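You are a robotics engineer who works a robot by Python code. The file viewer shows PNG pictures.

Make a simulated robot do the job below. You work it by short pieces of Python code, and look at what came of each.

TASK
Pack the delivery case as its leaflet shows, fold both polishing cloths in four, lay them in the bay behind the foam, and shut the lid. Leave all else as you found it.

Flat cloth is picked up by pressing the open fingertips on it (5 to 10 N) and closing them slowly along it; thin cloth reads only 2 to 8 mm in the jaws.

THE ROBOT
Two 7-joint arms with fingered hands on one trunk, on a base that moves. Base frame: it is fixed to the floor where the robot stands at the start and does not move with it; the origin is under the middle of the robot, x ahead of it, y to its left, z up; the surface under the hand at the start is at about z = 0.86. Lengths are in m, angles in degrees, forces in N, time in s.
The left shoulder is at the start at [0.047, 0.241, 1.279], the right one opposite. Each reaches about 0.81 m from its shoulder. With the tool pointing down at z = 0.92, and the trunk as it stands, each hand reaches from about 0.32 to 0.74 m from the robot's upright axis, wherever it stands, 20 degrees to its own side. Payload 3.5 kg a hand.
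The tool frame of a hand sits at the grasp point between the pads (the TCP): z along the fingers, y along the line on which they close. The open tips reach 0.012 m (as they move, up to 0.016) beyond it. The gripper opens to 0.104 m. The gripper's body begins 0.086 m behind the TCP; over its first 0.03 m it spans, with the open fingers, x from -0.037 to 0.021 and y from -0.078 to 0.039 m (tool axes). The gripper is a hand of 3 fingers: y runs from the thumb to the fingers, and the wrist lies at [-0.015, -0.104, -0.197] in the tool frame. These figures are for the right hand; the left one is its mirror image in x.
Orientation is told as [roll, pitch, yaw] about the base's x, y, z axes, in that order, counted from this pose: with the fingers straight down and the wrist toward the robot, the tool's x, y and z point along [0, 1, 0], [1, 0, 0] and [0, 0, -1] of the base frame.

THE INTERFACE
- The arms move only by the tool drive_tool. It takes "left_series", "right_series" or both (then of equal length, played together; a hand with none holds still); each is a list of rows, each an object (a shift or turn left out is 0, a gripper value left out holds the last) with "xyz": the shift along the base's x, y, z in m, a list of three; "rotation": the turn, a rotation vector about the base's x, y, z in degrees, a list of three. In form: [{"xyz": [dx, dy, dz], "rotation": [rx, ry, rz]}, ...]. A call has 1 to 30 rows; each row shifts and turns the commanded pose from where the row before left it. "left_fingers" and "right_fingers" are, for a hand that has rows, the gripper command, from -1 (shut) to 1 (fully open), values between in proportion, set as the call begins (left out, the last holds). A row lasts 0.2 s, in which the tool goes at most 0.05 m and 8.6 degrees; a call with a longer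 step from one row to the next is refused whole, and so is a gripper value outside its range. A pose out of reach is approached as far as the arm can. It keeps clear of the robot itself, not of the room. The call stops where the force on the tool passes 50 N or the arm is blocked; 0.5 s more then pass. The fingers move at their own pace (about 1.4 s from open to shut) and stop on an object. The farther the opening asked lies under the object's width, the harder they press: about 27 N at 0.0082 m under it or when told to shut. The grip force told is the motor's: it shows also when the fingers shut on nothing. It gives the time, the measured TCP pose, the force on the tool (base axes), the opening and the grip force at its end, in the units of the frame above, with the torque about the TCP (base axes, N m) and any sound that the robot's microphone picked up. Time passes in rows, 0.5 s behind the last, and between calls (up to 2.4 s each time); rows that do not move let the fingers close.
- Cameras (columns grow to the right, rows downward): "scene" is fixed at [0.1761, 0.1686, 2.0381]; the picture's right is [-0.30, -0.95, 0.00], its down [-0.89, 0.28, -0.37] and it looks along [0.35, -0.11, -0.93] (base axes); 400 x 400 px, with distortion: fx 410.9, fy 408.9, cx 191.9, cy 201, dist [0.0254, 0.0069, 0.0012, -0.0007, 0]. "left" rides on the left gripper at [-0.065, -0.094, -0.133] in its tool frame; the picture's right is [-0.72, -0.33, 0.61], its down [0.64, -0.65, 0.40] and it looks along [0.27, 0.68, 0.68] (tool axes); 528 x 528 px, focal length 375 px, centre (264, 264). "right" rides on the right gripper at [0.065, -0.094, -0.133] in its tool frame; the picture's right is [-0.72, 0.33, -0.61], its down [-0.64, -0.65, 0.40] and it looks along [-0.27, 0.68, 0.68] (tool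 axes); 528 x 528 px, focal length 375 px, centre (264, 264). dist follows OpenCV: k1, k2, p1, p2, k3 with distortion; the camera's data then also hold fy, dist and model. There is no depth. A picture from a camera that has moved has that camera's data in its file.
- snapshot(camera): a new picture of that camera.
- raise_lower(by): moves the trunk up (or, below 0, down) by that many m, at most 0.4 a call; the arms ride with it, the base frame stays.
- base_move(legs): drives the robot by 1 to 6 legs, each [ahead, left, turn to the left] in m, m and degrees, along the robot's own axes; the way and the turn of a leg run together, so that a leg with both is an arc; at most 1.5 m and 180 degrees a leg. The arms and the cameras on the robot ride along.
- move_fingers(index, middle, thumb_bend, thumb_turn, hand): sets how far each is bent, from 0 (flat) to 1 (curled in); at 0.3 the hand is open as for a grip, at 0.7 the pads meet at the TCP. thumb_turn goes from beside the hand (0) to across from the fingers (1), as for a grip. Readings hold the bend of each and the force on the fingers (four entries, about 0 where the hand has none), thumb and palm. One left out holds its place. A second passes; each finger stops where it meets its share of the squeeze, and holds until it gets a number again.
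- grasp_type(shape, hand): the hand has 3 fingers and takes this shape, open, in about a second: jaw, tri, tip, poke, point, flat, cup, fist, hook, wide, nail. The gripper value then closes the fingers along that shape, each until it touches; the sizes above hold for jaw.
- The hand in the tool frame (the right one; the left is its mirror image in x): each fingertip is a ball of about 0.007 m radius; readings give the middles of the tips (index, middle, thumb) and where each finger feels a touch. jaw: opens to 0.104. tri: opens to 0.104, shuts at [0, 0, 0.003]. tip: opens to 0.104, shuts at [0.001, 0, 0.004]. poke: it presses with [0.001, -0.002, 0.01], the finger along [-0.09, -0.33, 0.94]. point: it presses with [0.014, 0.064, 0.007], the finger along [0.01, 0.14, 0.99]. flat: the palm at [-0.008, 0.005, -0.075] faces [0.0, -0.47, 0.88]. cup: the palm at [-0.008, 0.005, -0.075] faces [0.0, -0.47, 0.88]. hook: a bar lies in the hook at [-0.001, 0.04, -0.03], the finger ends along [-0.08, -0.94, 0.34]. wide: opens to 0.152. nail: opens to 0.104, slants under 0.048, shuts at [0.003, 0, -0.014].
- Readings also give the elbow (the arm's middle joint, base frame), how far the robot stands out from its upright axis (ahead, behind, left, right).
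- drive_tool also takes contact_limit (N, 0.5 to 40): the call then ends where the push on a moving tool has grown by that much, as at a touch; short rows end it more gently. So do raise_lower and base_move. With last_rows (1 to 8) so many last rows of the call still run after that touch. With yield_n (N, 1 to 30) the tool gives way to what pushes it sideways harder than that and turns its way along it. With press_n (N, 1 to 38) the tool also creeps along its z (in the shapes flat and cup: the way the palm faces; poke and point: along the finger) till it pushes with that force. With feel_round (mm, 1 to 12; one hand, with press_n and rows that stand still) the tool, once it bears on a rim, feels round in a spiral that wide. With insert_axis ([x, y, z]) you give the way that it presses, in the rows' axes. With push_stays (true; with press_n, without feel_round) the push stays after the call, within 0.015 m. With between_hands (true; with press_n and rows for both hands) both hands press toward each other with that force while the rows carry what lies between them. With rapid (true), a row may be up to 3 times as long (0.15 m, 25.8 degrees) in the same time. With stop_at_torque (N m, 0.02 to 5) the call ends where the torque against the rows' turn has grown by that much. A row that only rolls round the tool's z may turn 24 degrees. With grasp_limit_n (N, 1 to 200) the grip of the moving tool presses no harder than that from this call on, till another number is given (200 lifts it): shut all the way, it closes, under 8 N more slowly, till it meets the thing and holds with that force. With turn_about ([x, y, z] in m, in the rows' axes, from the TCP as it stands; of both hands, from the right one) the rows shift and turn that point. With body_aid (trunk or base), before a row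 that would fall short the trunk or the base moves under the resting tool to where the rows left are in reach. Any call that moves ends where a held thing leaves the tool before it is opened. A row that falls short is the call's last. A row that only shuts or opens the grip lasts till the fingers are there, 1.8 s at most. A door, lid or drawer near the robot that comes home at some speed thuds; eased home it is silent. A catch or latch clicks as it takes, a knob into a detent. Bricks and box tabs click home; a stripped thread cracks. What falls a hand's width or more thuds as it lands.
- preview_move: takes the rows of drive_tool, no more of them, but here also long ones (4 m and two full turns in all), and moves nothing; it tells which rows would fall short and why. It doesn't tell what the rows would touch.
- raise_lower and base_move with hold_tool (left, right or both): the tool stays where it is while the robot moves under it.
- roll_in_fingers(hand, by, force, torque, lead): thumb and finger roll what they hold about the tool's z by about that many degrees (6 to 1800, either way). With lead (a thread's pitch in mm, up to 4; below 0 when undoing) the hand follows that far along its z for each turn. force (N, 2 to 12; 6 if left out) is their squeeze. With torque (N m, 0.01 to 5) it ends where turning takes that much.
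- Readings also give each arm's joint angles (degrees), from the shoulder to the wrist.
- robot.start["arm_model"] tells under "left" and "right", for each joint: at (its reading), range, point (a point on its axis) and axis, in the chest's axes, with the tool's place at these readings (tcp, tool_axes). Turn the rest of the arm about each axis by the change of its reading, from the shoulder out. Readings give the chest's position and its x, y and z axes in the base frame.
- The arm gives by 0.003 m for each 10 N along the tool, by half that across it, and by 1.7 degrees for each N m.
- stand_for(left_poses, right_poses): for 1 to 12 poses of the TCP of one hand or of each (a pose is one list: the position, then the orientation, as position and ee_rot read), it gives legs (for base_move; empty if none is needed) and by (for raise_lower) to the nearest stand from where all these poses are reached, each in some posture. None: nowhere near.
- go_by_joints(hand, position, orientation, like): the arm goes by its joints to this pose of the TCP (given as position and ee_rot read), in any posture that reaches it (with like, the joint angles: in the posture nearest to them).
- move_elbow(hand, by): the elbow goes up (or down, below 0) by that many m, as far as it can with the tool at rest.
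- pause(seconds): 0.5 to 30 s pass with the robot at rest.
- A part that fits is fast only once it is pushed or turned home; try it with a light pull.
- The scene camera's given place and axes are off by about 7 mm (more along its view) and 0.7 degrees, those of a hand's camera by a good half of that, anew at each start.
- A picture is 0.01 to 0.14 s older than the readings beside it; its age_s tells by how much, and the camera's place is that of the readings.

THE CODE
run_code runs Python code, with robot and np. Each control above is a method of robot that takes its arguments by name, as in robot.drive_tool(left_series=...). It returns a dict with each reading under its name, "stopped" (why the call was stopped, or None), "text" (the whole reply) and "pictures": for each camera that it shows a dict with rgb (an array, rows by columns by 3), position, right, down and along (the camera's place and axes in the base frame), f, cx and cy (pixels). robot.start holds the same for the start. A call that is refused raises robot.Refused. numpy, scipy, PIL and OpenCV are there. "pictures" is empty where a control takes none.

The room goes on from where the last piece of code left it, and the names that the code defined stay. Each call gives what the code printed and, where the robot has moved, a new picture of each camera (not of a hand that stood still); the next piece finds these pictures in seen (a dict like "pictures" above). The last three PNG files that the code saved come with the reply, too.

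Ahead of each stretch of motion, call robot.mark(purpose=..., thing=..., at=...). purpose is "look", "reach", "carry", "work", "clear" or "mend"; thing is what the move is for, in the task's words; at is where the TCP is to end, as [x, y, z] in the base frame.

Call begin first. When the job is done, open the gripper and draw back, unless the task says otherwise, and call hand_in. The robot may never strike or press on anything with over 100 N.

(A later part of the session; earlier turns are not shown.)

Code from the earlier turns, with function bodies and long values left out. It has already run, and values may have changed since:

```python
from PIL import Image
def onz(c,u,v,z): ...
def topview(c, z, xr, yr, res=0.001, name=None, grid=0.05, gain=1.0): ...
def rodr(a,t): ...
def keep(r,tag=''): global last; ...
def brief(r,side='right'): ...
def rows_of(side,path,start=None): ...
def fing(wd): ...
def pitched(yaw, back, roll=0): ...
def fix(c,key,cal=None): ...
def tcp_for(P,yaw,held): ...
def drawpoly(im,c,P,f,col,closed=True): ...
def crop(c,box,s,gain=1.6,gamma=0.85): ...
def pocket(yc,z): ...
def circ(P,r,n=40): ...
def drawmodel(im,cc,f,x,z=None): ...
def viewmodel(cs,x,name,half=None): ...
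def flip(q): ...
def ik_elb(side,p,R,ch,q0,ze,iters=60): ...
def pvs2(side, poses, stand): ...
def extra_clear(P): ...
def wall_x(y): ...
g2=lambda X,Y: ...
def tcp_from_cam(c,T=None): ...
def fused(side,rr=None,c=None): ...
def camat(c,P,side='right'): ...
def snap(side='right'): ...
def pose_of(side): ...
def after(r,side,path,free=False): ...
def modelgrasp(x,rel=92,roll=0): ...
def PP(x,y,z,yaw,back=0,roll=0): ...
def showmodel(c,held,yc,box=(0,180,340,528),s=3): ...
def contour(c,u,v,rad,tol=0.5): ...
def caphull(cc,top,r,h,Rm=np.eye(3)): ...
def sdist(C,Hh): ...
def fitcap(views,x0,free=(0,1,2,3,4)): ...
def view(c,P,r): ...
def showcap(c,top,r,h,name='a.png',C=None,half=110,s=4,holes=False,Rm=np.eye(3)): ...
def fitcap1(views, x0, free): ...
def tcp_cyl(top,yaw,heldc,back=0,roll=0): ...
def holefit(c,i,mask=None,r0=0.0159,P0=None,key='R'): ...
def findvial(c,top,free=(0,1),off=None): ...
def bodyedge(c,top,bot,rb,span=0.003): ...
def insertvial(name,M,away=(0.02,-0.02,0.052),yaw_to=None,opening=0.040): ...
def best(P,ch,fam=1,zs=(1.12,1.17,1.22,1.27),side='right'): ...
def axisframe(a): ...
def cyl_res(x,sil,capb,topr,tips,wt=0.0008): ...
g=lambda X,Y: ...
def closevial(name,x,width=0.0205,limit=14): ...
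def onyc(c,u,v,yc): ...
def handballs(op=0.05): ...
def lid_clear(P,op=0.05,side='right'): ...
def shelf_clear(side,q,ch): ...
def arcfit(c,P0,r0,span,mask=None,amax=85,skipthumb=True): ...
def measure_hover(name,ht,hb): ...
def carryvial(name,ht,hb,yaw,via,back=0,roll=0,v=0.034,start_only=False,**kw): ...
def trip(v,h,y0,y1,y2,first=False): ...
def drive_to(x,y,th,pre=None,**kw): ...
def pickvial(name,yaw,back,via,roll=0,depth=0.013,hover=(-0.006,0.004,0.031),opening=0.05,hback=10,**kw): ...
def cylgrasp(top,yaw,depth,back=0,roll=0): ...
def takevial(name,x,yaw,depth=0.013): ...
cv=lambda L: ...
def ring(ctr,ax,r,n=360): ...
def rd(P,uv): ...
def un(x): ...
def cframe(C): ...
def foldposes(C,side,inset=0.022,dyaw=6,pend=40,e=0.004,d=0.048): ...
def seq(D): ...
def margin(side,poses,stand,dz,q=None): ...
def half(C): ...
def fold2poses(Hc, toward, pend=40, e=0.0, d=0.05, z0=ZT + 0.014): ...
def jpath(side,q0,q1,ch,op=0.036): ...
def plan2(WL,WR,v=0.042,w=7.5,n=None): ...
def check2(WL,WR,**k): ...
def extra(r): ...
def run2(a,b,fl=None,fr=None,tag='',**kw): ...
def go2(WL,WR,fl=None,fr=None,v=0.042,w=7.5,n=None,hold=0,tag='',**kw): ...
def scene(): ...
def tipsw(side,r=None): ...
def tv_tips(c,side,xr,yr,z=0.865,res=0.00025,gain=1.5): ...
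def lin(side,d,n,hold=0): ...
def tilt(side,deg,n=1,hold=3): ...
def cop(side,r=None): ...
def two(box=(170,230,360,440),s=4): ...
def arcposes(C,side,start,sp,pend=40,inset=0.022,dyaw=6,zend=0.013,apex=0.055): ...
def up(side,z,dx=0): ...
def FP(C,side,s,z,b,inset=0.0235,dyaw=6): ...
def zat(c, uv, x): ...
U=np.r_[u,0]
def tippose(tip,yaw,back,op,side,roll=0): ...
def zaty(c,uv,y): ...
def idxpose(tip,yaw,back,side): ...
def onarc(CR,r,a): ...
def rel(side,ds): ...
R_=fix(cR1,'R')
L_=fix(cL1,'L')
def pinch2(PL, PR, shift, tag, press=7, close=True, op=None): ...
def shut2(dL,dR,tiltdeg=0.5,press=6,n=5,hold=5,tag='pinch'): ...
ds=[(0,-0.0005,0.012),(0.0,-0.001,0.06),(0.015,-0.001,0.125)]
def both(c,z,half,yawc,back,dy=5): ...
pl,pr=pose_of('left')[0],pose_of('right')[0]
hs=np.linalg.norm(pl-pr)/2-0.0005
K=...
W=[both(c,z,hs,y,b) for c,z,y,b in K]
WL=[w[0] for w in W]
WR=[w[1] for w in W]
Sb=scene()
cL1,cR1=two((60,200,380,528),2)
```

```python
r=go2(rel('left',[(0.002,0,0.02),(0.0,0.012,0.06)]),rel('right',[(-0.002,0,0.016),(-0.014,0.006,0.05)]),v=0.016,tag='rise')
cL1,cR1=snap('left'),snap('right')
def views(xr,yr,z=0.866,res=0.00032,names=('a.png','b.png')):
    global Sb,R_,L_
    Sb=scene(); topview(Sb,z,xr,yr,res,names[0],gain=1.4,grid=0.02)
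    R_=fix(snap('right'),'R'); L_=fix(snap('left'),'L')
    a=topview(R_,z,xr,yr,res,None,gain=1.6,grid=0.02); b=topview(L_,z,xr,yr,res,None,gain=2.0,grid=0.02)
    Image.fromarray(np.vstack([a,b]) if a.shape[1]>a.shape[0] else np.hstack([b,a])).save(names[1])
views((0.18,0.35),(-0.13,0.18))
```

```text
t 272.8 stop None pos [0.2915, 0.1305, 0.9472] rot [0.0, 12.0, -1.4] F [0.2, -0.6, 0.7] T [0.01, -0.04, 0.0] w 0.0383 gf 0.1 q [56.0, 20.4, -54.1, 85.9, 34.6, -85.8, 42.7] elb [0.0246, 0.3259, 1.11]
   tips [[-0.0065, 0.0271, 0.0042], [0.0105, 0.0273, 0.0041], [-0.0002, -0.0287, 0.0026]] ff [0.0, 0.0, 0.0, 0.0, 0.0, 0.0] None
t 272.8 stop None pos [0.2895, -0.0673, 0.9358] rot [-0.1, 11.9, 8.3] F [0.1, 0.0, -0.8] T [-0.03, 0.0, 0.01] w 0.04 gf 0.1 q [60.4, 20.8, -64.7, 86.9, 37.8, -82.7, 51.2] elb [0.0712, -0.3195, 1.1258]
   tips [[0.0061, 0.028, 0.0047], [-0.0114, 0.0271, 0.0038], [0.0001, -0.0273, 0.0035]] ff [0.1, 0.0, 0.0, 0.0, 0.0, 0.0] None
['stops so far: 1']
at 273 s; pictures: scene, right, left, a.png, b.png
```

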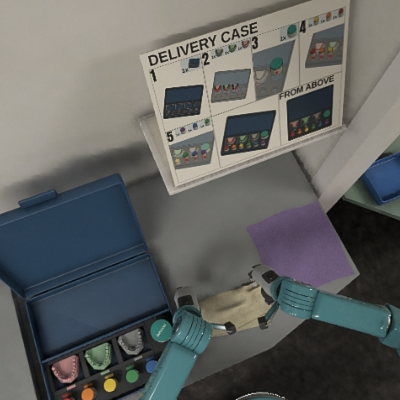

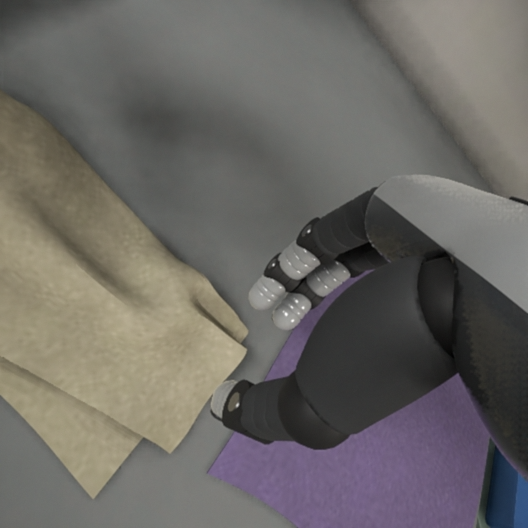

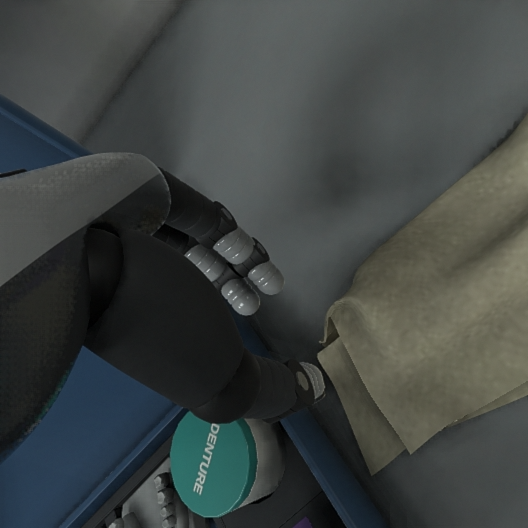

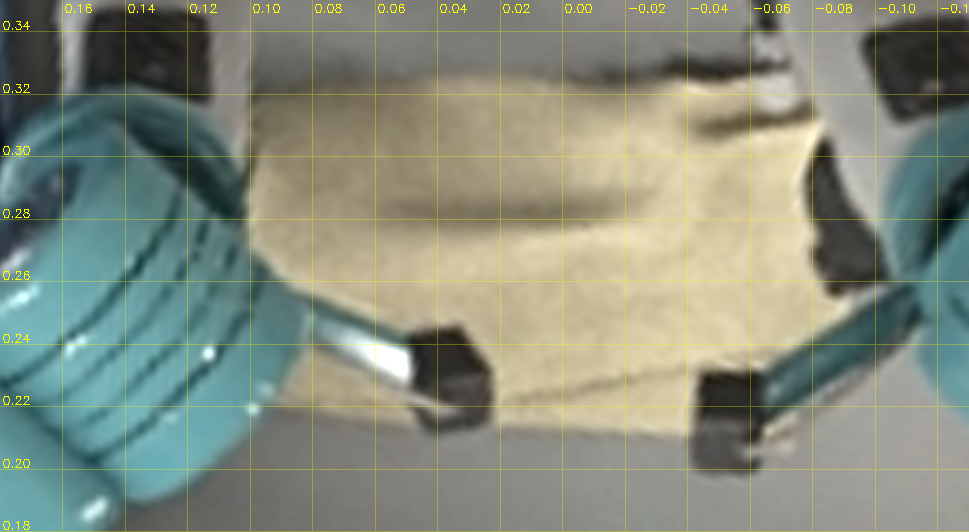

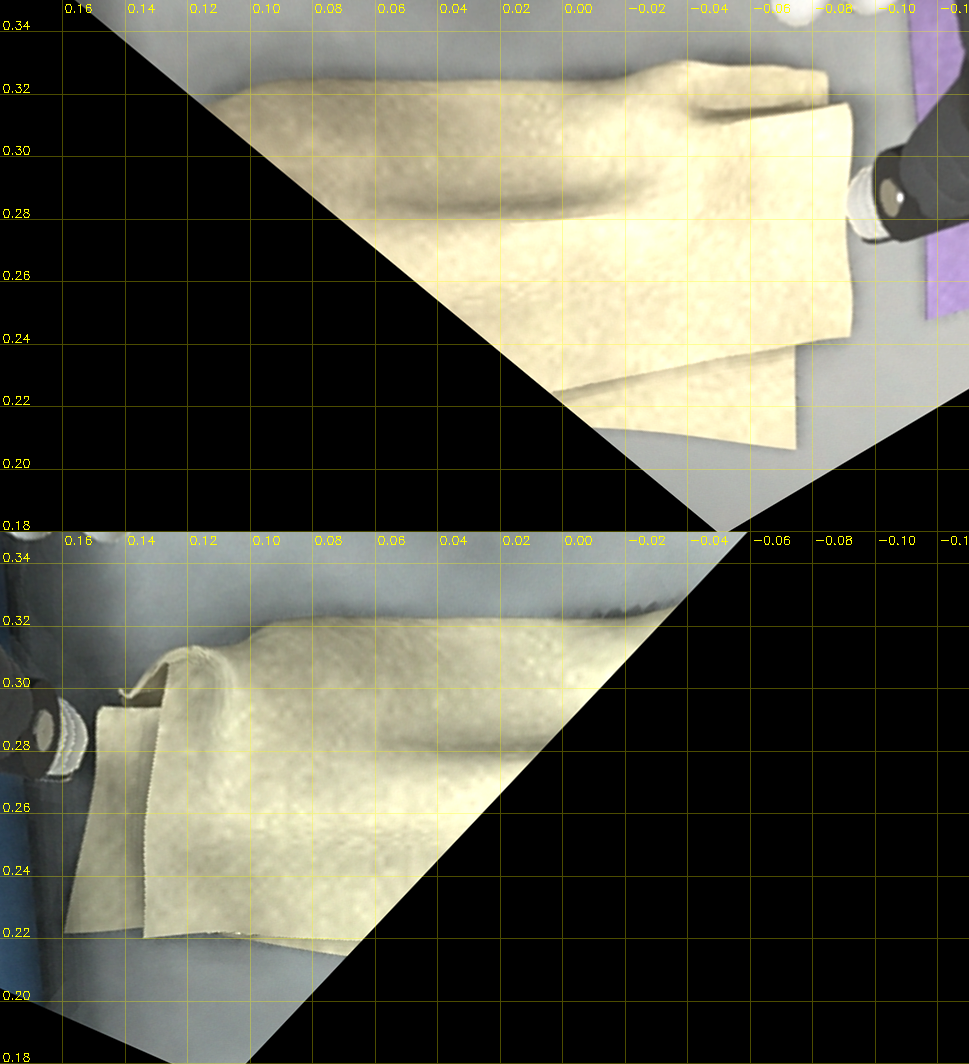

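```python
print(onz(R_,93,498,0.861).round(4),onz(R_,171,453,0.862).round(4),onz(R_,171,453,0.866).round(4))
def twotips(A,B,side,z,back=0):
    # thumb over A, index over B
    A=np.array(A); B=np.array(B); d=np.linalg.norm(B-A); sg=1 if side=='right' else -1; dy=np.sqrt(d*d-0.006**2)
    yaw=np.degrees(np.arctan2(*(B-A)[::-1])-sg*np.arctan2(0.006,dy)); R=pitched(yaw,back)
    p=np.r_[A,z]+R[:,1]*(dy/2+0.0005); p[2]=z; return (p,R),dy-0.015,yaw
G,op,yw=twotips((0.2135,-0.0705),(0.2515,-0.0885),'right',0.888); print(G[0],op,yw)
WR=[PP(0.26,-0.075,0.925,-15,-5),G]; WL=[PP(0.285,0.14,0.95,-22,-5),PP(0.275,0.14,0.95,-45,0)]
print(check2(WL,WR)[1][0])
robot.mark(purpose='mend',thing='tan polishing cloth',at=G[0].tolist())
r=go2(WL,WR,fr=fing(op),tag='hover corners')
c=snap('right'); Image.fromarray(tv_tips(c,'right',(0.18,0.34),(-0.13,0.0),z=0.862,res=0.0002)).save('a.png'); print(tipsw('right'))
```

```text
[ 0.2063 -0.0759  0.861 ] [ 0.2435 -0.0938  0.862 ] [ 0.243  -0.0923  0.866 ]
[ 0.23125871 -0.08227654  0.888     ] 0.026617304093369633 -33.5500263283299
every row is in reach
t 274.9 stop None pos [0.2765, 0.1395, 0.949] rot [-0.2, 0.2, -44.8] F [0.6, 0.7, 0.2] T [-0.01, 0.01, -0.02] w 0.0383 gf 0.1 q [52.3, 33.5, -53.0, 92.4, 58.5, -63.3, -4.0] elb [-0.0107, 0.3898, 1.115]
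   tips [[-0.0065, 0.0271, 0.0042], [0.0105, 0.0273, 0.0041], [-0.0002, -0.0287, 0.0026]] ff [0.0, 0.0, 0.1, 0.0, 0.0, 0.0] None
t 274.9 stop None pos [0.2314, -0.0821, 0.8867] rot [-0.1, 0.0, -33.5] F [0.0, 0.0, 0.4] T [0.0, -0.02, -0.03] w 0.0273 gf 0.0 q [47.9, 16.3, -69.9, 96.5, 9.3, -105.3, 98.4] elb [0.0332, -0.2964, 1.0717]
   tips [[0.0065, 0.0192, 0.004], [-0.0111, 0.0225, 0.0046], [-0.0003, -0.0212, 0.0027]] ff [0.1, 0.0, 0.0, 0.1, 0.0, 0.1] None
['stops so far: 1']
[[ 0.25089863 -0.08744959  0.88358693]
 [ 0.24393504 -0.10394748  0.88300539]
 [ 0.21345784 -0.07081741  0.88487064]]
at 275 s; pictures: scene, right, left, a.png
```

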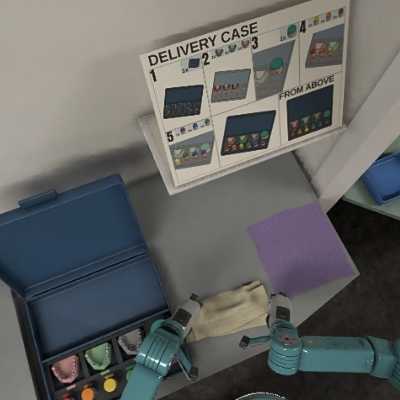

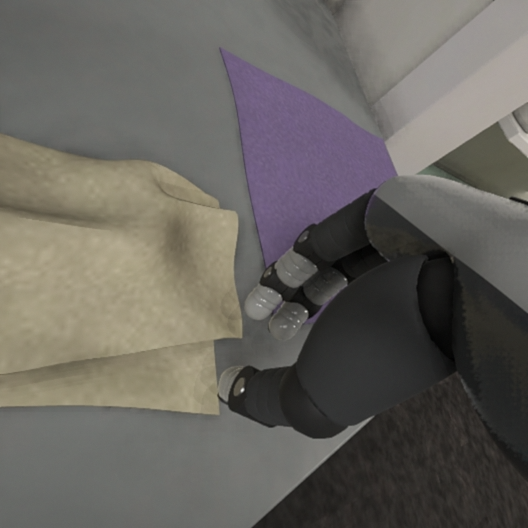

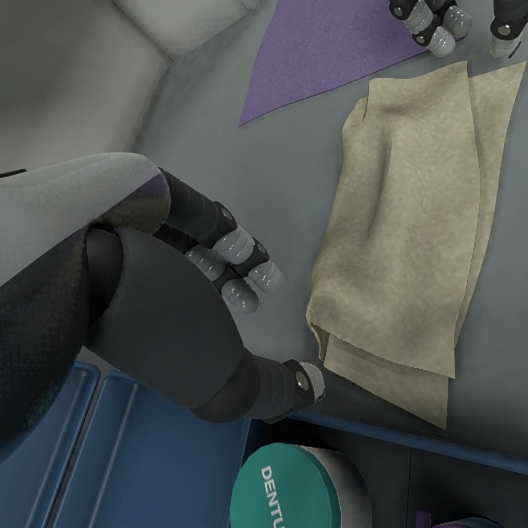

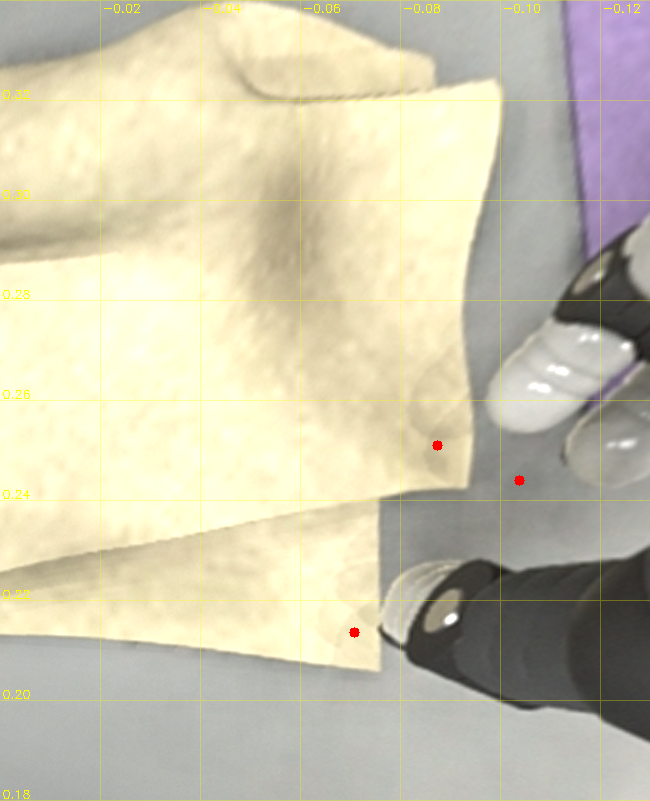

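```python
p,R=pose_of('right'); R1=rodr(R[:,1],np.radians(-4))@R; R1=rodr(R1[:,0],np.radians(0.3))@R1
path=[(p+[0,0,-0.006],R1),(p+[0,0,-0.011],R1)]+[(p+[0,0,-0.0125],R1)]*4
r=keep(robot.drive_tool(right_series=rows_of('right',path),press_n=5),'press'); after(r,'right',path,True); brief(r); print(cop('right'))
p,R=pose_of('right'); d=-R[:,1]*0.0125; d[2]=0; path=lin('right',d,4,2)
r=keep(robot.drive_tool(right_series=rows_of('right',path),right_fingers=fing(0.004),press_n=5),'draw'); after(r,'right',path,True); brief(r); print(cop('right'),tipsw('right'))
views((0.18,0.35),(-0.13,0.18))
```

```text
t 276.6 stop None pos [0.2328, -0.082, 0.8732] rot [-3.7, 0.3, -33.7] F [-1.0, -2.5, 6.8] T [-0.04, -0.1, -0.02] w 0.0248 gf 0.1 q [48.2, 13.9, -70.6, 91.1, 9.5, -105.1, 96.6] elb [0.0344, -0.284, 1.0709]
[0.0053 0.0147]
t 278.4 stop None pos [0.2219, -0.0758, 0.8711] rot [-3.7, 0.4, -33.7] F [0.1, -1.1, 3.7] T [-0.04, -0.01, -0.01] w 0.005 gf 3.9 q [47.3, 13.2, -71.0, 92.3, 8.9, -106.5, 97.5] elb [0.0323, -0.2814, 1.0626]
[-0.0056  0.0059] [[ 0.2279893  -0.07298609  0.86873372]
 [ 0.22188196 -0.08957727  0.86931095]
 [ 0.21578636 -0.07168072  0.87098635]]
at 279 s; pictures: scene, right, a.png, b.png
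```

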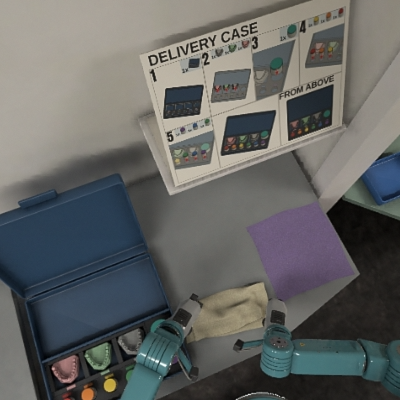

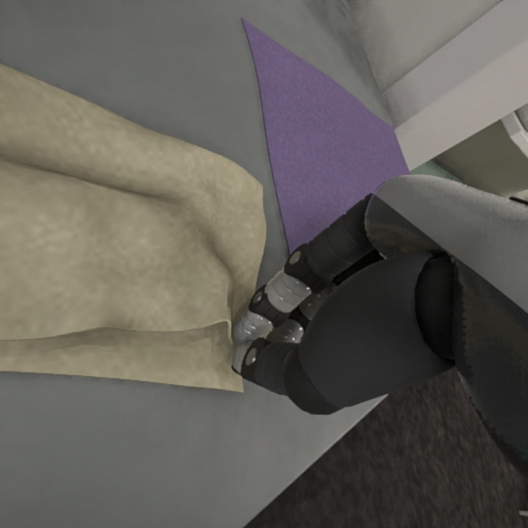

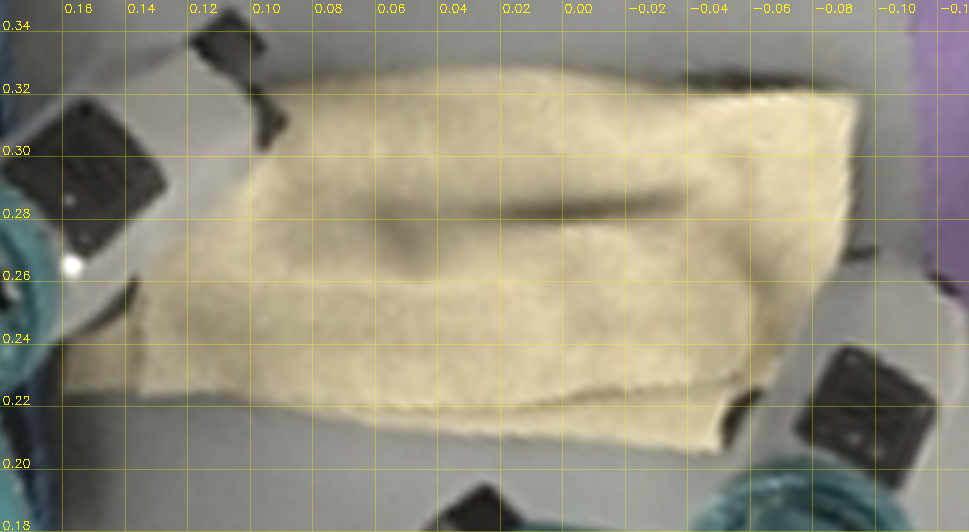

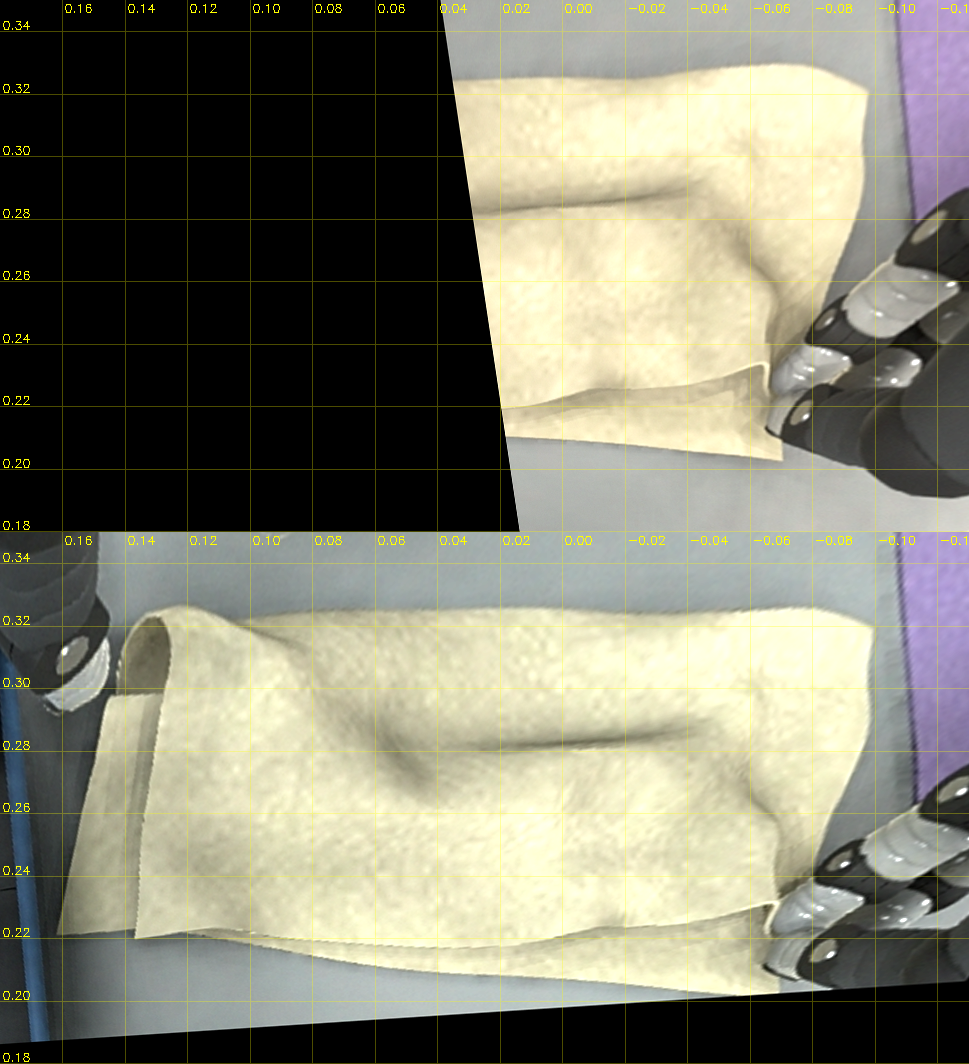

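```python
robot.mark(purpose='clear',thing='tan polishing cloth',at=[0.225,-0.07,0.92])
p,R=pose_of('right')
path=[(p+[0,0,0.005],R),(p+[0,0,0.008],R),(p+[0,0,0.016],R),(p+[0.002,0.004,0.032],rodr([0,0,1],np.radians(6))@R),(p+[0.005,0.01,0.05],rodr([0,0,1],np.radians(14))@R)]
r=keep(robot.drive_tool(right_series=rows_of('right',path),right_fingers=fing(0.036)),'release'); after(r,'right',path); brief(r)
views((0.18,0.35),(-0.13,0.18))
def anti(c,z,half,th_,far='left',lean=0):
    # both hands on one line through c (direction th_), facing each other; lean>0 tips the wrists to the left
    uu=np.array([np.cos(np.radians(th_)),np.sin(np.radians(th_))]); c=np.array(c); s=1 if far=='left' else -1
    return PP(*(c+s*half*uu),z,th_-90,lean),PP(*(c-s*half*uu),z,th_+90,-lean)
for st in ((-0.243,-0.014,3.2),(-0.19,0.02,0),(-0.16,0.03,0)):
  for far in ('left','right'):
    W=[anti(c,z,0.038,0,far) for c,z in (((0.27,0.037),0.875),((0.27,0.037),1.0),((0.27,-0.06),0.885),((0.27,0.12),0.885))]
    print(st,far,[[int(a[0]) for a in margin(s,[w[i] for w in W],st,0)] for i,s in enumerate(('left','right'))])
```

```text
t 280.1 stop None pos [0.2258, -0.0662, 0.9199] rot [-4.3, 0.4, -19.2] F [-0.1, -0.7, -0.1] T [0.03, -0.05, -0.04] w 0.0354 gf 0.0 q [51.6, 16.6, -70.6, 101.4, 12.9, -105.7, 85.9] elb [0.0423, -0.2997, 1.0847]
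(-0.243, -0.014, 3.2) left [[22, 33, -16, 34], [35, 40, 50, 20]]
(-0.243, -0.014, 3.2) right [[41, 45, 27, 47], [19, 29, 37, -28]]
(-0.19, 0.02, 0) left [[38, 43, 22, 48], [42, 46, 50, 28]]
(-0.19, 0.02, 0) right [[48, 43, 32, 50], [32, 38, 46, 18]]
(-0.16, 0.03, 0) left [[41, 45, 25, 51], [47, 38, 42, 32]]
(-0.16, 0.03, 0) right [[48, 36, 33, 42], [38, 43, 51, 25]]
at 280 s; pictures: scene, right, a.png, b.png
```

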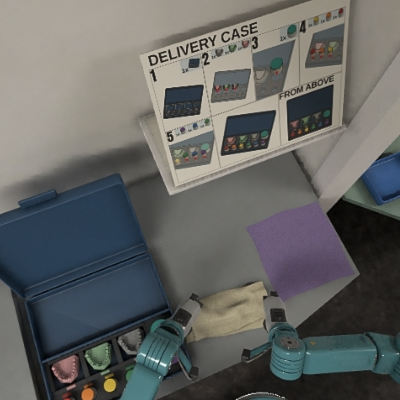

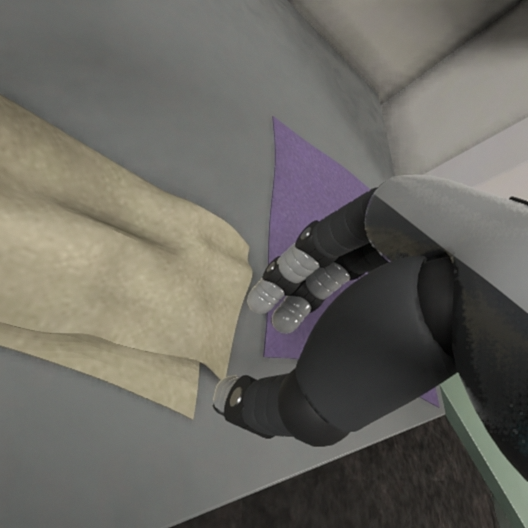

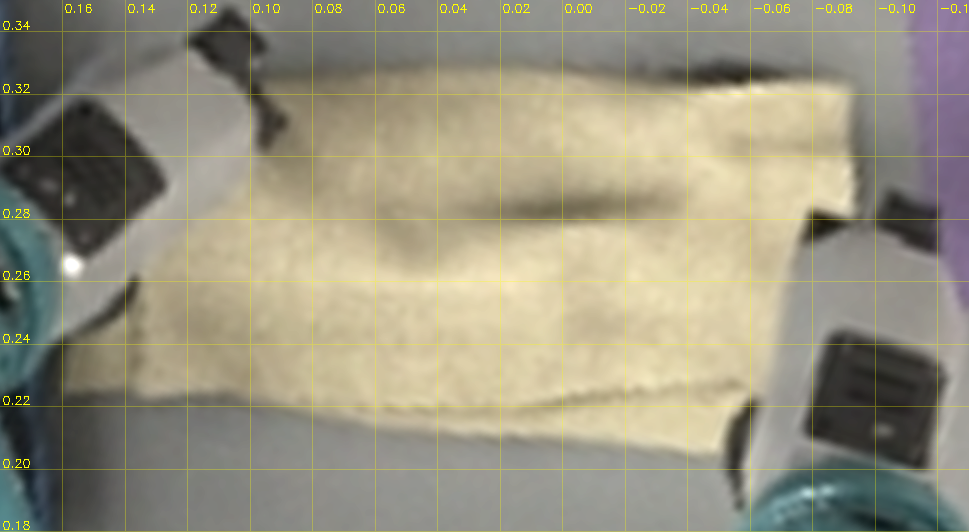

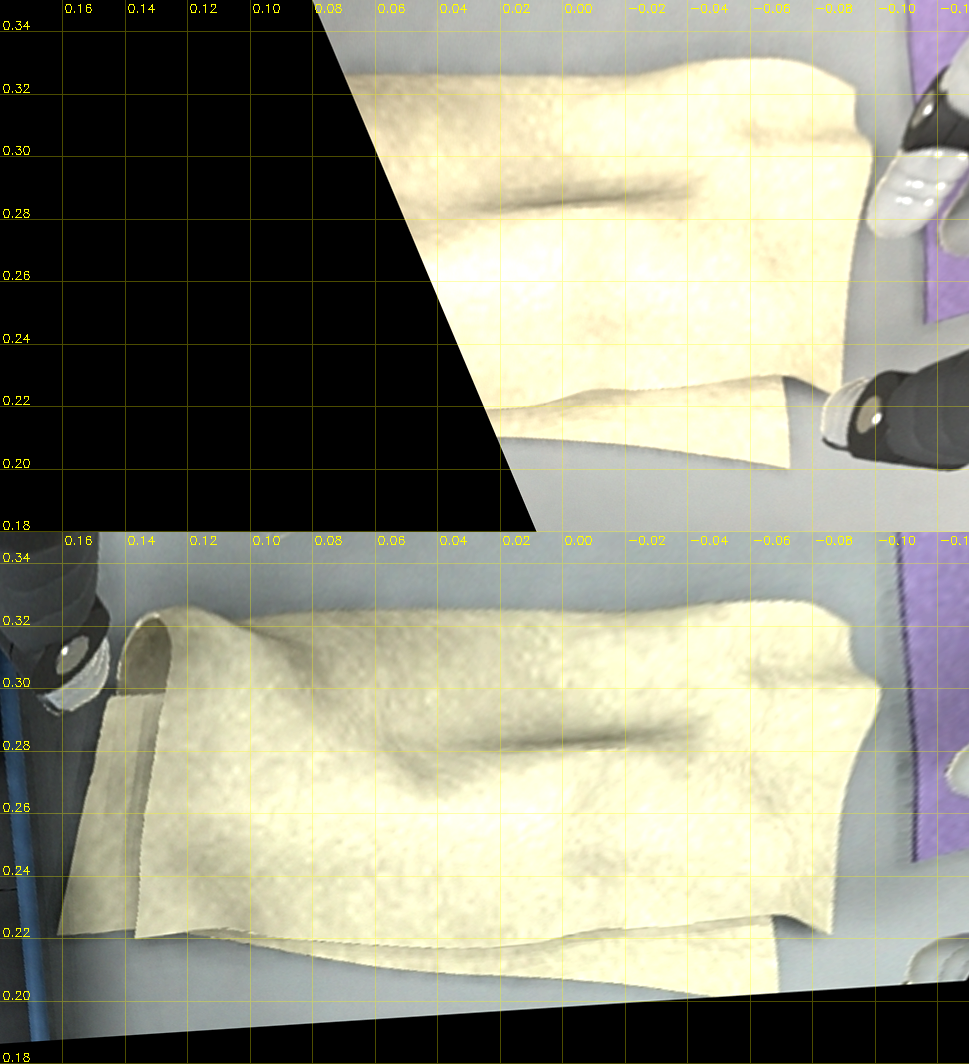

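```python
cen=(0.2715,0.029); t2=-4; hs=0.037
GL,GR=anti(cen,0.886,hs,t2)
HL,HR=anti(cen,0.915,hs,t2)
WL=[PP(0.30,0.09,0.94,-75,0),HL]; WR=[PP(0.226,-0.055,0.93,20,0),PP(0.23,-0.02,0.93,60,0),HR]
print(check2(WL,WR))
K=[(cen,0.874,t2,0),(cen,1.0,t2,0),((0.272,0.13),0.99,0,0),((0.272,0.08),0.94,0,-5),((0.272,0.03),0.888,0,-12)]
W=[anti(c,z,hs,t,'left',l) for c,z,t,l in K]
print(robot.preview_move(left_series=rows_of('left',[pose_of('left')]+WL+[w[0] for w in W]),right_series=rows_of('right',WR+[w[1] for w in W]))['text'][:600])
def handgap(PL,PR,op=0.036):
    B=handballs(op); BL=B.copy(); BL[:,0]*=-1
    A=PL[0]+BL[:,:3]@PL[1].T; C=PR[0]+B[:,:3]@PR[1].T
    return round(float((np.linalg.norm(A[:,None]-C[None],axis=2)-B[:,3][:,None]-B[:,3][None]).min()),4)
print([handgap(a,b) for a,b in zip(*plan2(WL,WR))],[handgap(*w) for w in W])
```

```text
(16, ['every row is in reach', 'left fingertips at the last pose, as now bent (base frame): [[0.3, 0.0, 0.911], [0.317, -0.001, 0.911], [0.31, 0.055, 0.912]]'])
left hand would fall short: row 4 (row 4: the arm is stretched; short by 0.01 m and 0.0 degrees; another posture of the arm reaches the last pose; with body_aid the robot looks for a place from which the rows are in reach)
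left fingertips at the last pose, as now bent (base frame): [[0.303, 0.004, 0.878], [0.32, 0.004, 0.878], [0.309, 0.058, 0.891]]
right fingertips at the last pose, as now bent (base frame): [[0.23, 0.055, 0.888], [0.247, 0.055, 0.888], [0.236, 0.005, 0.879]]
[0.0843, 0.0995, 0.1158, 0.1085, 0.0961, 0.0838, 0.0715, 0.0593, 0.0479, 0.0387, 0.022, 0.0092, 0.0118, 0.0097, 0.0146, 0.014] [0.014, 0.014, 0.014, 0.014, 0.014]
at 280 s; pictures: scene
```

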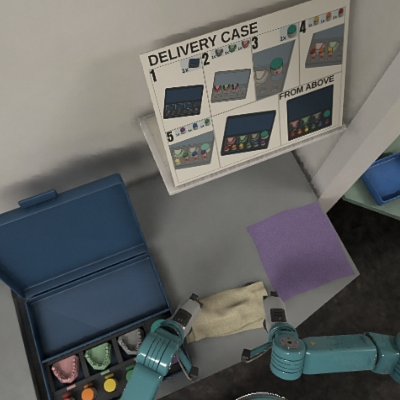

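```python
def anti(c,z,half,th_,far='left',lean=0,spread=3):
    uu=np.array([np.cos(np.radians(th_)),np.sin(np.radians(th_))]); c=np.array(c); s=1 if far=='left' else -1; vv=np.array([-uu[1],uu[0],0])
    A=PP(*(c+s*half*uu),z,th_-90,lean); B=PP(*(c-s*half*uu),z,th_+90,-lean)
    return (A[0],rodr(vv,np.radians(s*spread))@A[1]),(B[0],rodr(vv,np.radians(-s*spread))@B[1])
robot.mark(purpose='reach',thing='tan polishing cloth',at=[0.308,0.026,0.875])
r=drive_to(-0.18,0.005,1.5)
HL,HR=anti(cen,0.908,hs,t2)
WL=[PP(0.325,0.10,0.94,-75,0),PP(0.312,0.04,0.925,-90,0),HL]; WR=[PP(0.255,-0.05,0.93,20,0),PP(0.232,-0.02,0.928,60,0),HR]
c_=check2(WL,WR); print(c_[0],c_[1][0],[handgap(a,b) for a,b in zip(*plan2(WL,WR))])
W=[anti(c,z,hs,t,'left',l) for c,z,t,l in K]
print(robot.preview_move(left_series=rows_of('left',WL+[w[0] for w in W]),right_series=rows_of('right',WR+[w[1] for w in W]))['text'][:200])
```

```text
base [-0.1818, 0.0032, 1.3] None [0.3437, 0.1429, 0.949] [0.2882, -0.0603, 0.9183]
16 every row is in reach [0.0845, 0.1015, 0.1195, 0.113, 0.1016, 0.09, 0.0789, 0.0687, 0.0599, 0.0506, 0.0328, 0.0192, 0.021, 0.0171, 0.0244, 0.0255]
every row is in reach
left fingertips at the last pose, as now bent (base frame): [[0.302, 0.004, 0.879], [0.319, 0.004, 0.878], [0.309, 0.058, 0.891]]
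right fingertips at the last pose, as now bent (
at 281 s; pictures: scene, right, left
```

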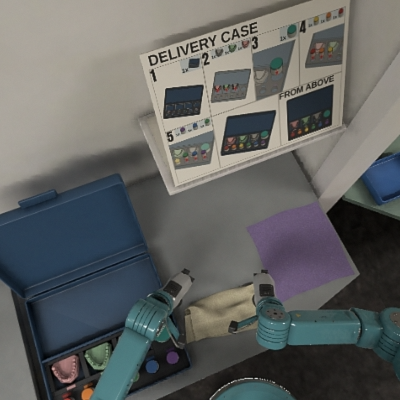

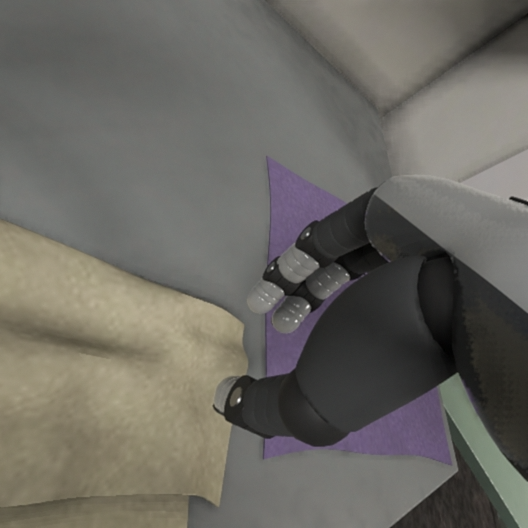

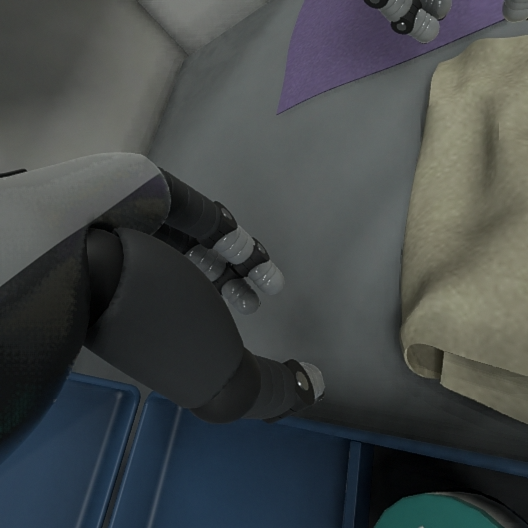

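```python
fw=lambda P,deg:(P[0],rodr(P[1][:,0],np.radians(deg))@P[1])
GL,GR=[fw(P,0.6) for P in anti(cen,0.884,hs,t2)]
r=go2(WL+[GL],WR+[GR],fl=fing(0.036),tag='over midline')
r=run2(lin('left',[0,0,-0.006],2,5),lin('right',[0,0,-0.006],2,5),tag='press mid',press_n=7); print('cop',cop('left'),cop('right'))
print(tipsw('left').round(3),tipsw('right').round(3))
```

```text
t 285.1 stop None pos [0.308, 0.0263, 0.8837] rot [-3.1, 0.4, -94.0] F [0.6, 1.1, 0.1] T [0.0, -0.01, -0.01] w 0.0355 gf 0.1 q [57.5, 9.9, -59.7, 58.7, 81.4, -70.7, -61.2] elb [0.1104, 0.2816, 1.1086]
   tips [[-0.0051, 0.0248, 0.0039], [0.0114, 0.0249, 0.0041], [-0.0009, -0.0266, 0.0031]] ff [0.0, 0.1, 0.1, 0.0, 0.0, 0.0] None
t 285.1 stop None pos [0.2333, 0.0312, 0.8845] rot [-2.9, 0.6, 86.3] F [-0.7, -0.5, 0.6] T [-0.02, 0.03, 0.02] w 0.0354 gf 0.0 q [63.7, 24.4, -86.7, 93.7, 69.9, -46.7, -19.0] elb [0.1234, -0.3249, 1.136]
   tips [[0.0062, 0.0254, 0.0042], [-0.011, 0.0248, 0.0041], [-0.0009, -0.0267, 0.0024]] ff [0.1, 0.1, 0.0, 0.0, 0.0, 0.0] None
['stops so far: 1']
t 286.8 stop None pos [0.3095, 0.0262, 0.8728] rot [-2.9, 0.0, -93.9] F [-0.9, 0.1, 8.2] T [-0.04, -0.05, 0.0] w 0.0361 gf 0.0 q [56.8, 9.2, -59.6, 56.6, 81.3, -69.6, -63.3] elb [0.1078, 0.2784, 1.1067]
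   tips [[-0.0051, 0.0248, 0.0039], [0.0114, 0.0249, 0.0041], [-0.0009, -0.0266, 0.0031]] ff [0.0, 0.0, 0.0, 0.1, 0.0, 0.1] [-0.65, 0.06, 7.05]
t 286.8 stop None pos [0.2345, 0.0311, 0.8728] rot [-3.0, 0.2, 86.1] F [1.1, 0.1, 7.1] T [0.15, 0.02, -0.03] w 0.0363 gf 0.0 q [62.4, 23.9, -86.9, 91.9, 69.8, -45.3, -20.5] elb [0.1207, -0.3218, 1.1262]
   tips [[0.0062, 0.0244, 0.0032], [-0.011, 0.0248, 0.0041], [-0.0009, -0.0267, 0.0024]] ff [0.0, 0.0, 0.0, 0.0, 0.0, 0.1] [0.14, -0.27, 6.89]
['stops so far: 1']
cop [0.0091 0.0052] [0.0052 0.0218]
[[0.301 0.002 0.869]
 [0.318 0.001 0.868]
 [0.309 0.053 0.87 ]] [[0.229 0.056 0.87 ]
 [0.246 0.055 0.87 ]
 [0.233 0.005 0.871]]
at 287 s; pictures: scene, right, left
```

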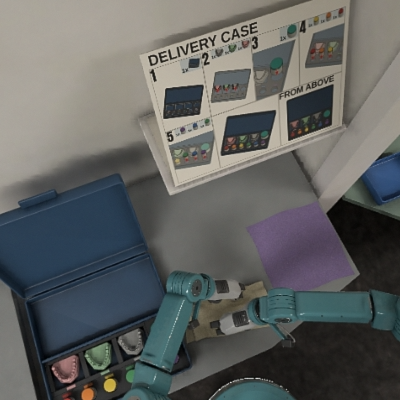

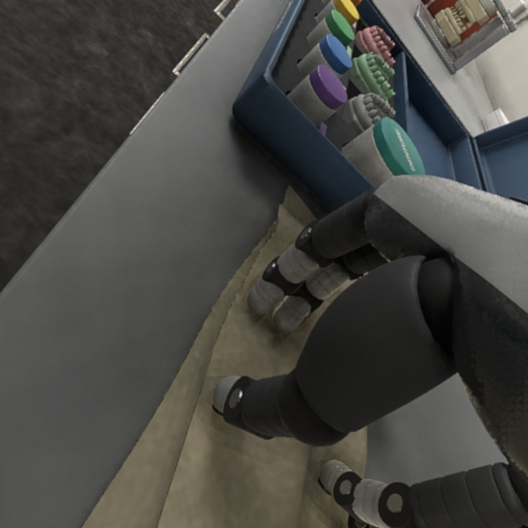

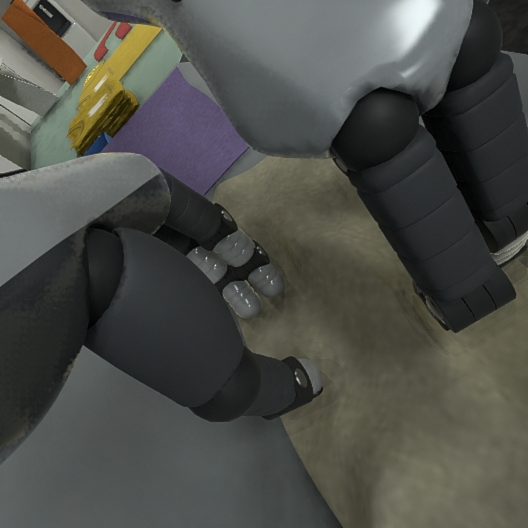

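```python
robot.mark(purpose='work',thing='tan polishing cloth',at=[0.272,0.03,0.888])
a=[pose_of('left')]*10; b=[fw(pose_of('right'),-0.4)]*10
r=run2(a,b,fl=-1,fr=-1,tag='pinch mid',press_n=7,grasp_limit_n=7)
cL1,cR1=two((120,160,400,528),2)
```

```text
t 289.4 stop None pos [0.3081, 0.0257, 0.8733] rot [-2.9, 0.2, -93.9] F [-0.9, -0.5, 8.0] T [0.1, 0.03, 0.01] w 0.0011 gf 7.2 q [56.9, 9.2, -59.7, 56.9, 81.1, -69.8, -62.7] elb [0.108, 0.2788, 1.1086]
   tips [[-0.0063, 0.0009, 0.0024], [0.011, 0.0014, 0.0037], [-0.0015, -0.0159, 0.0033]] ff [0.0, 0.0, 0.0, 0.0, 0.0, 0.0] [-0.42, -0.47, 7.06]
t 289.4 stop None pos [0.2344, 0.0313, 0.8733] rot [-3.2, 0.1, 86.2] F [0.7, -0.3, 7.1] T [-0.09, 0.0, 0.02] w 0.0 gf 7.0 q [62.4, 24.0, -86.9, 92.1, 69.5, -45.2, -20.5] elb [0.1195, -0.3246, 1.1279]
   tips [[0.0054, 0.0042, 0.0043], [-0.0108, 0.0044, 0.0051], [-0.0011, -0.0125, 0.004]] ff [0.1, 0.0, 0.0, 0.0, 0.0, 0.0] [0.15, -0.04, 7.27]
['stops so far: 1']
at 290 s; pictures: scene, right, left, a.png
```

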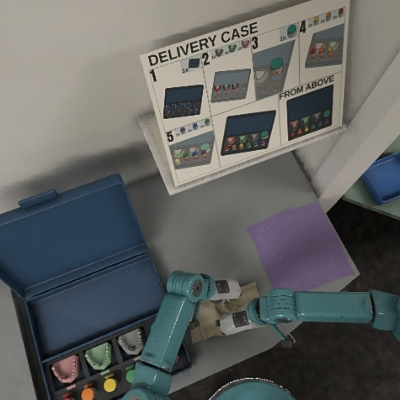

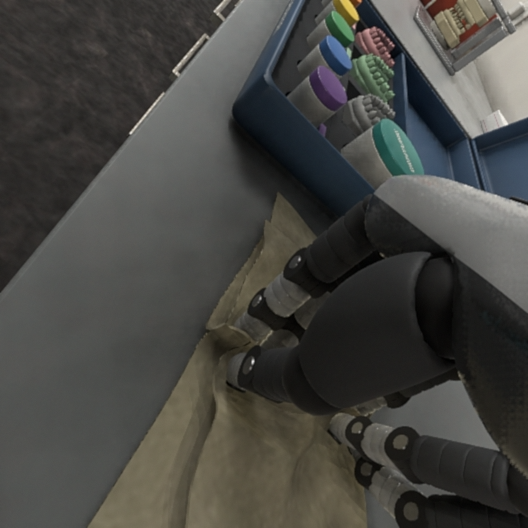

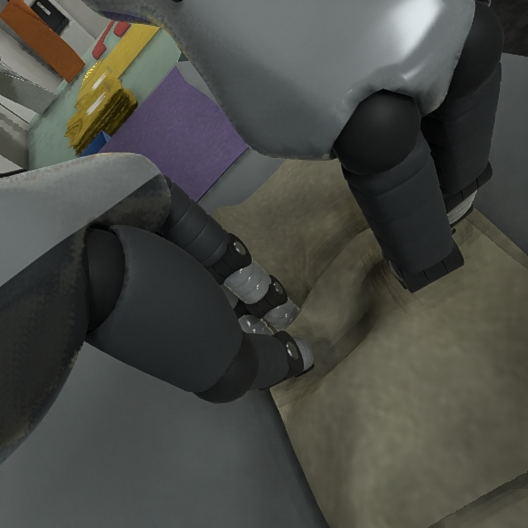

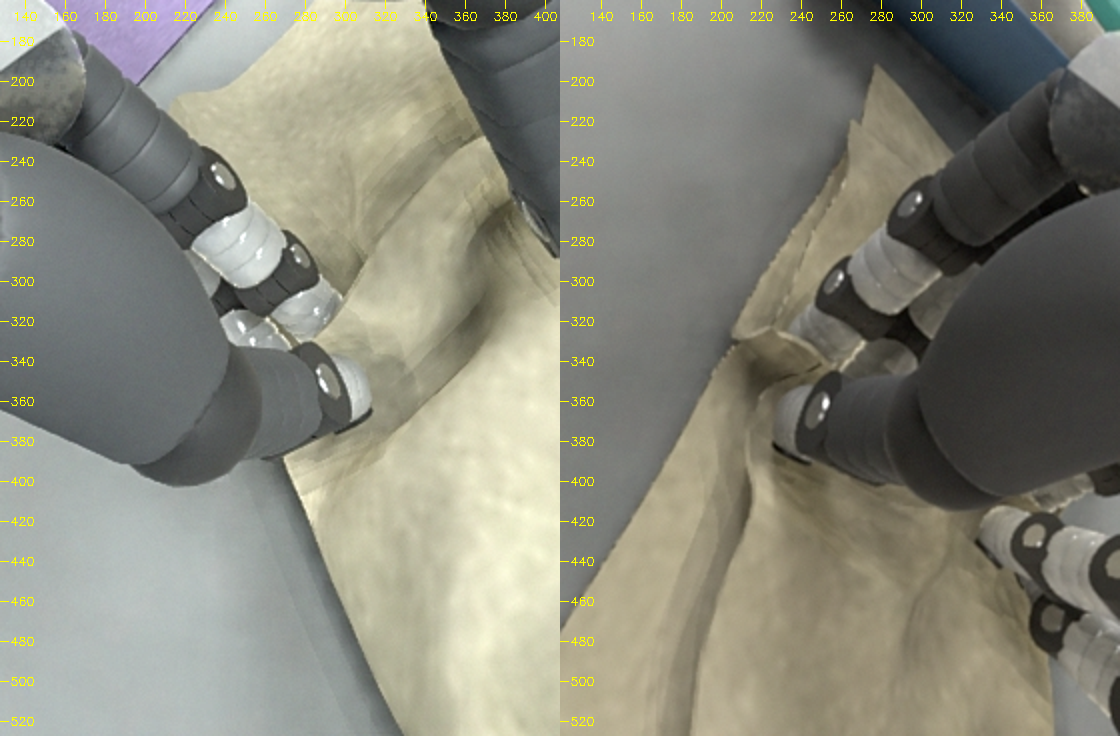

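```python
def relw(side,ds):
    p,R=pose_of(side); return [(p+np.array(d),R) for d in ds]
ds=[(0,0,0.012),(0,0,0.07),(0,0.01,0.132)]
r=go2(relw('left',[(a-0.0005,b,c) for a,b,c in ds]),relw('right',[(a+0.0005,b,c) for a,b,c in ds]),v=0.018,tag='hang quarter')
cL1,cR1=two((60,160,400,528),2)
```

```text
t 291.8 stop None pos [0.3073, 0.036, 1.0023] rot [-3.0, 0.2, -93.9] F [0.4, 0.0, 0.0] T [0.0, 0.01, 0.02] w 0.0007 gf 7.1 q [64.9, 15.0, -55.1, 74.0, 83.6, -81.7, -47.4] elb [0.1277, 0.3106, 1.149]
   tips [[-0.0063, 0.0009, 0.0024], [0.0112, 0.0015, 0.0025], [-0.001, -0.0136, 0.0032]] ff [0.0, 0.0, 0.0, 0.0, 0.1, 0.0] None
t 291.8 stop None pos [0.2357, 0.0403, 1.0026] rot [-3.0, 0.2, 86.1] F [0.3, 1.9, -0.5] T [0.02, -0.02, -0.02] w 0.0 gf 7.1 q [73.7, 25.3, -79.6, 103.5, 75.6, -58.7, -10.7] elb [0.1437, -0.3268, 1.1797]
   tips [[0.0054, 0.0042, 0.0043], [-0.0108, 0.0044, 0.0051], [-0.0011, -0.0125, 0.004]] ff [0.0, 0.1, 0.0, 0.0, 0.0, 0.0] None
['stops so far: 1']
at 292 s; pictures: scene, right, left, a.png
```

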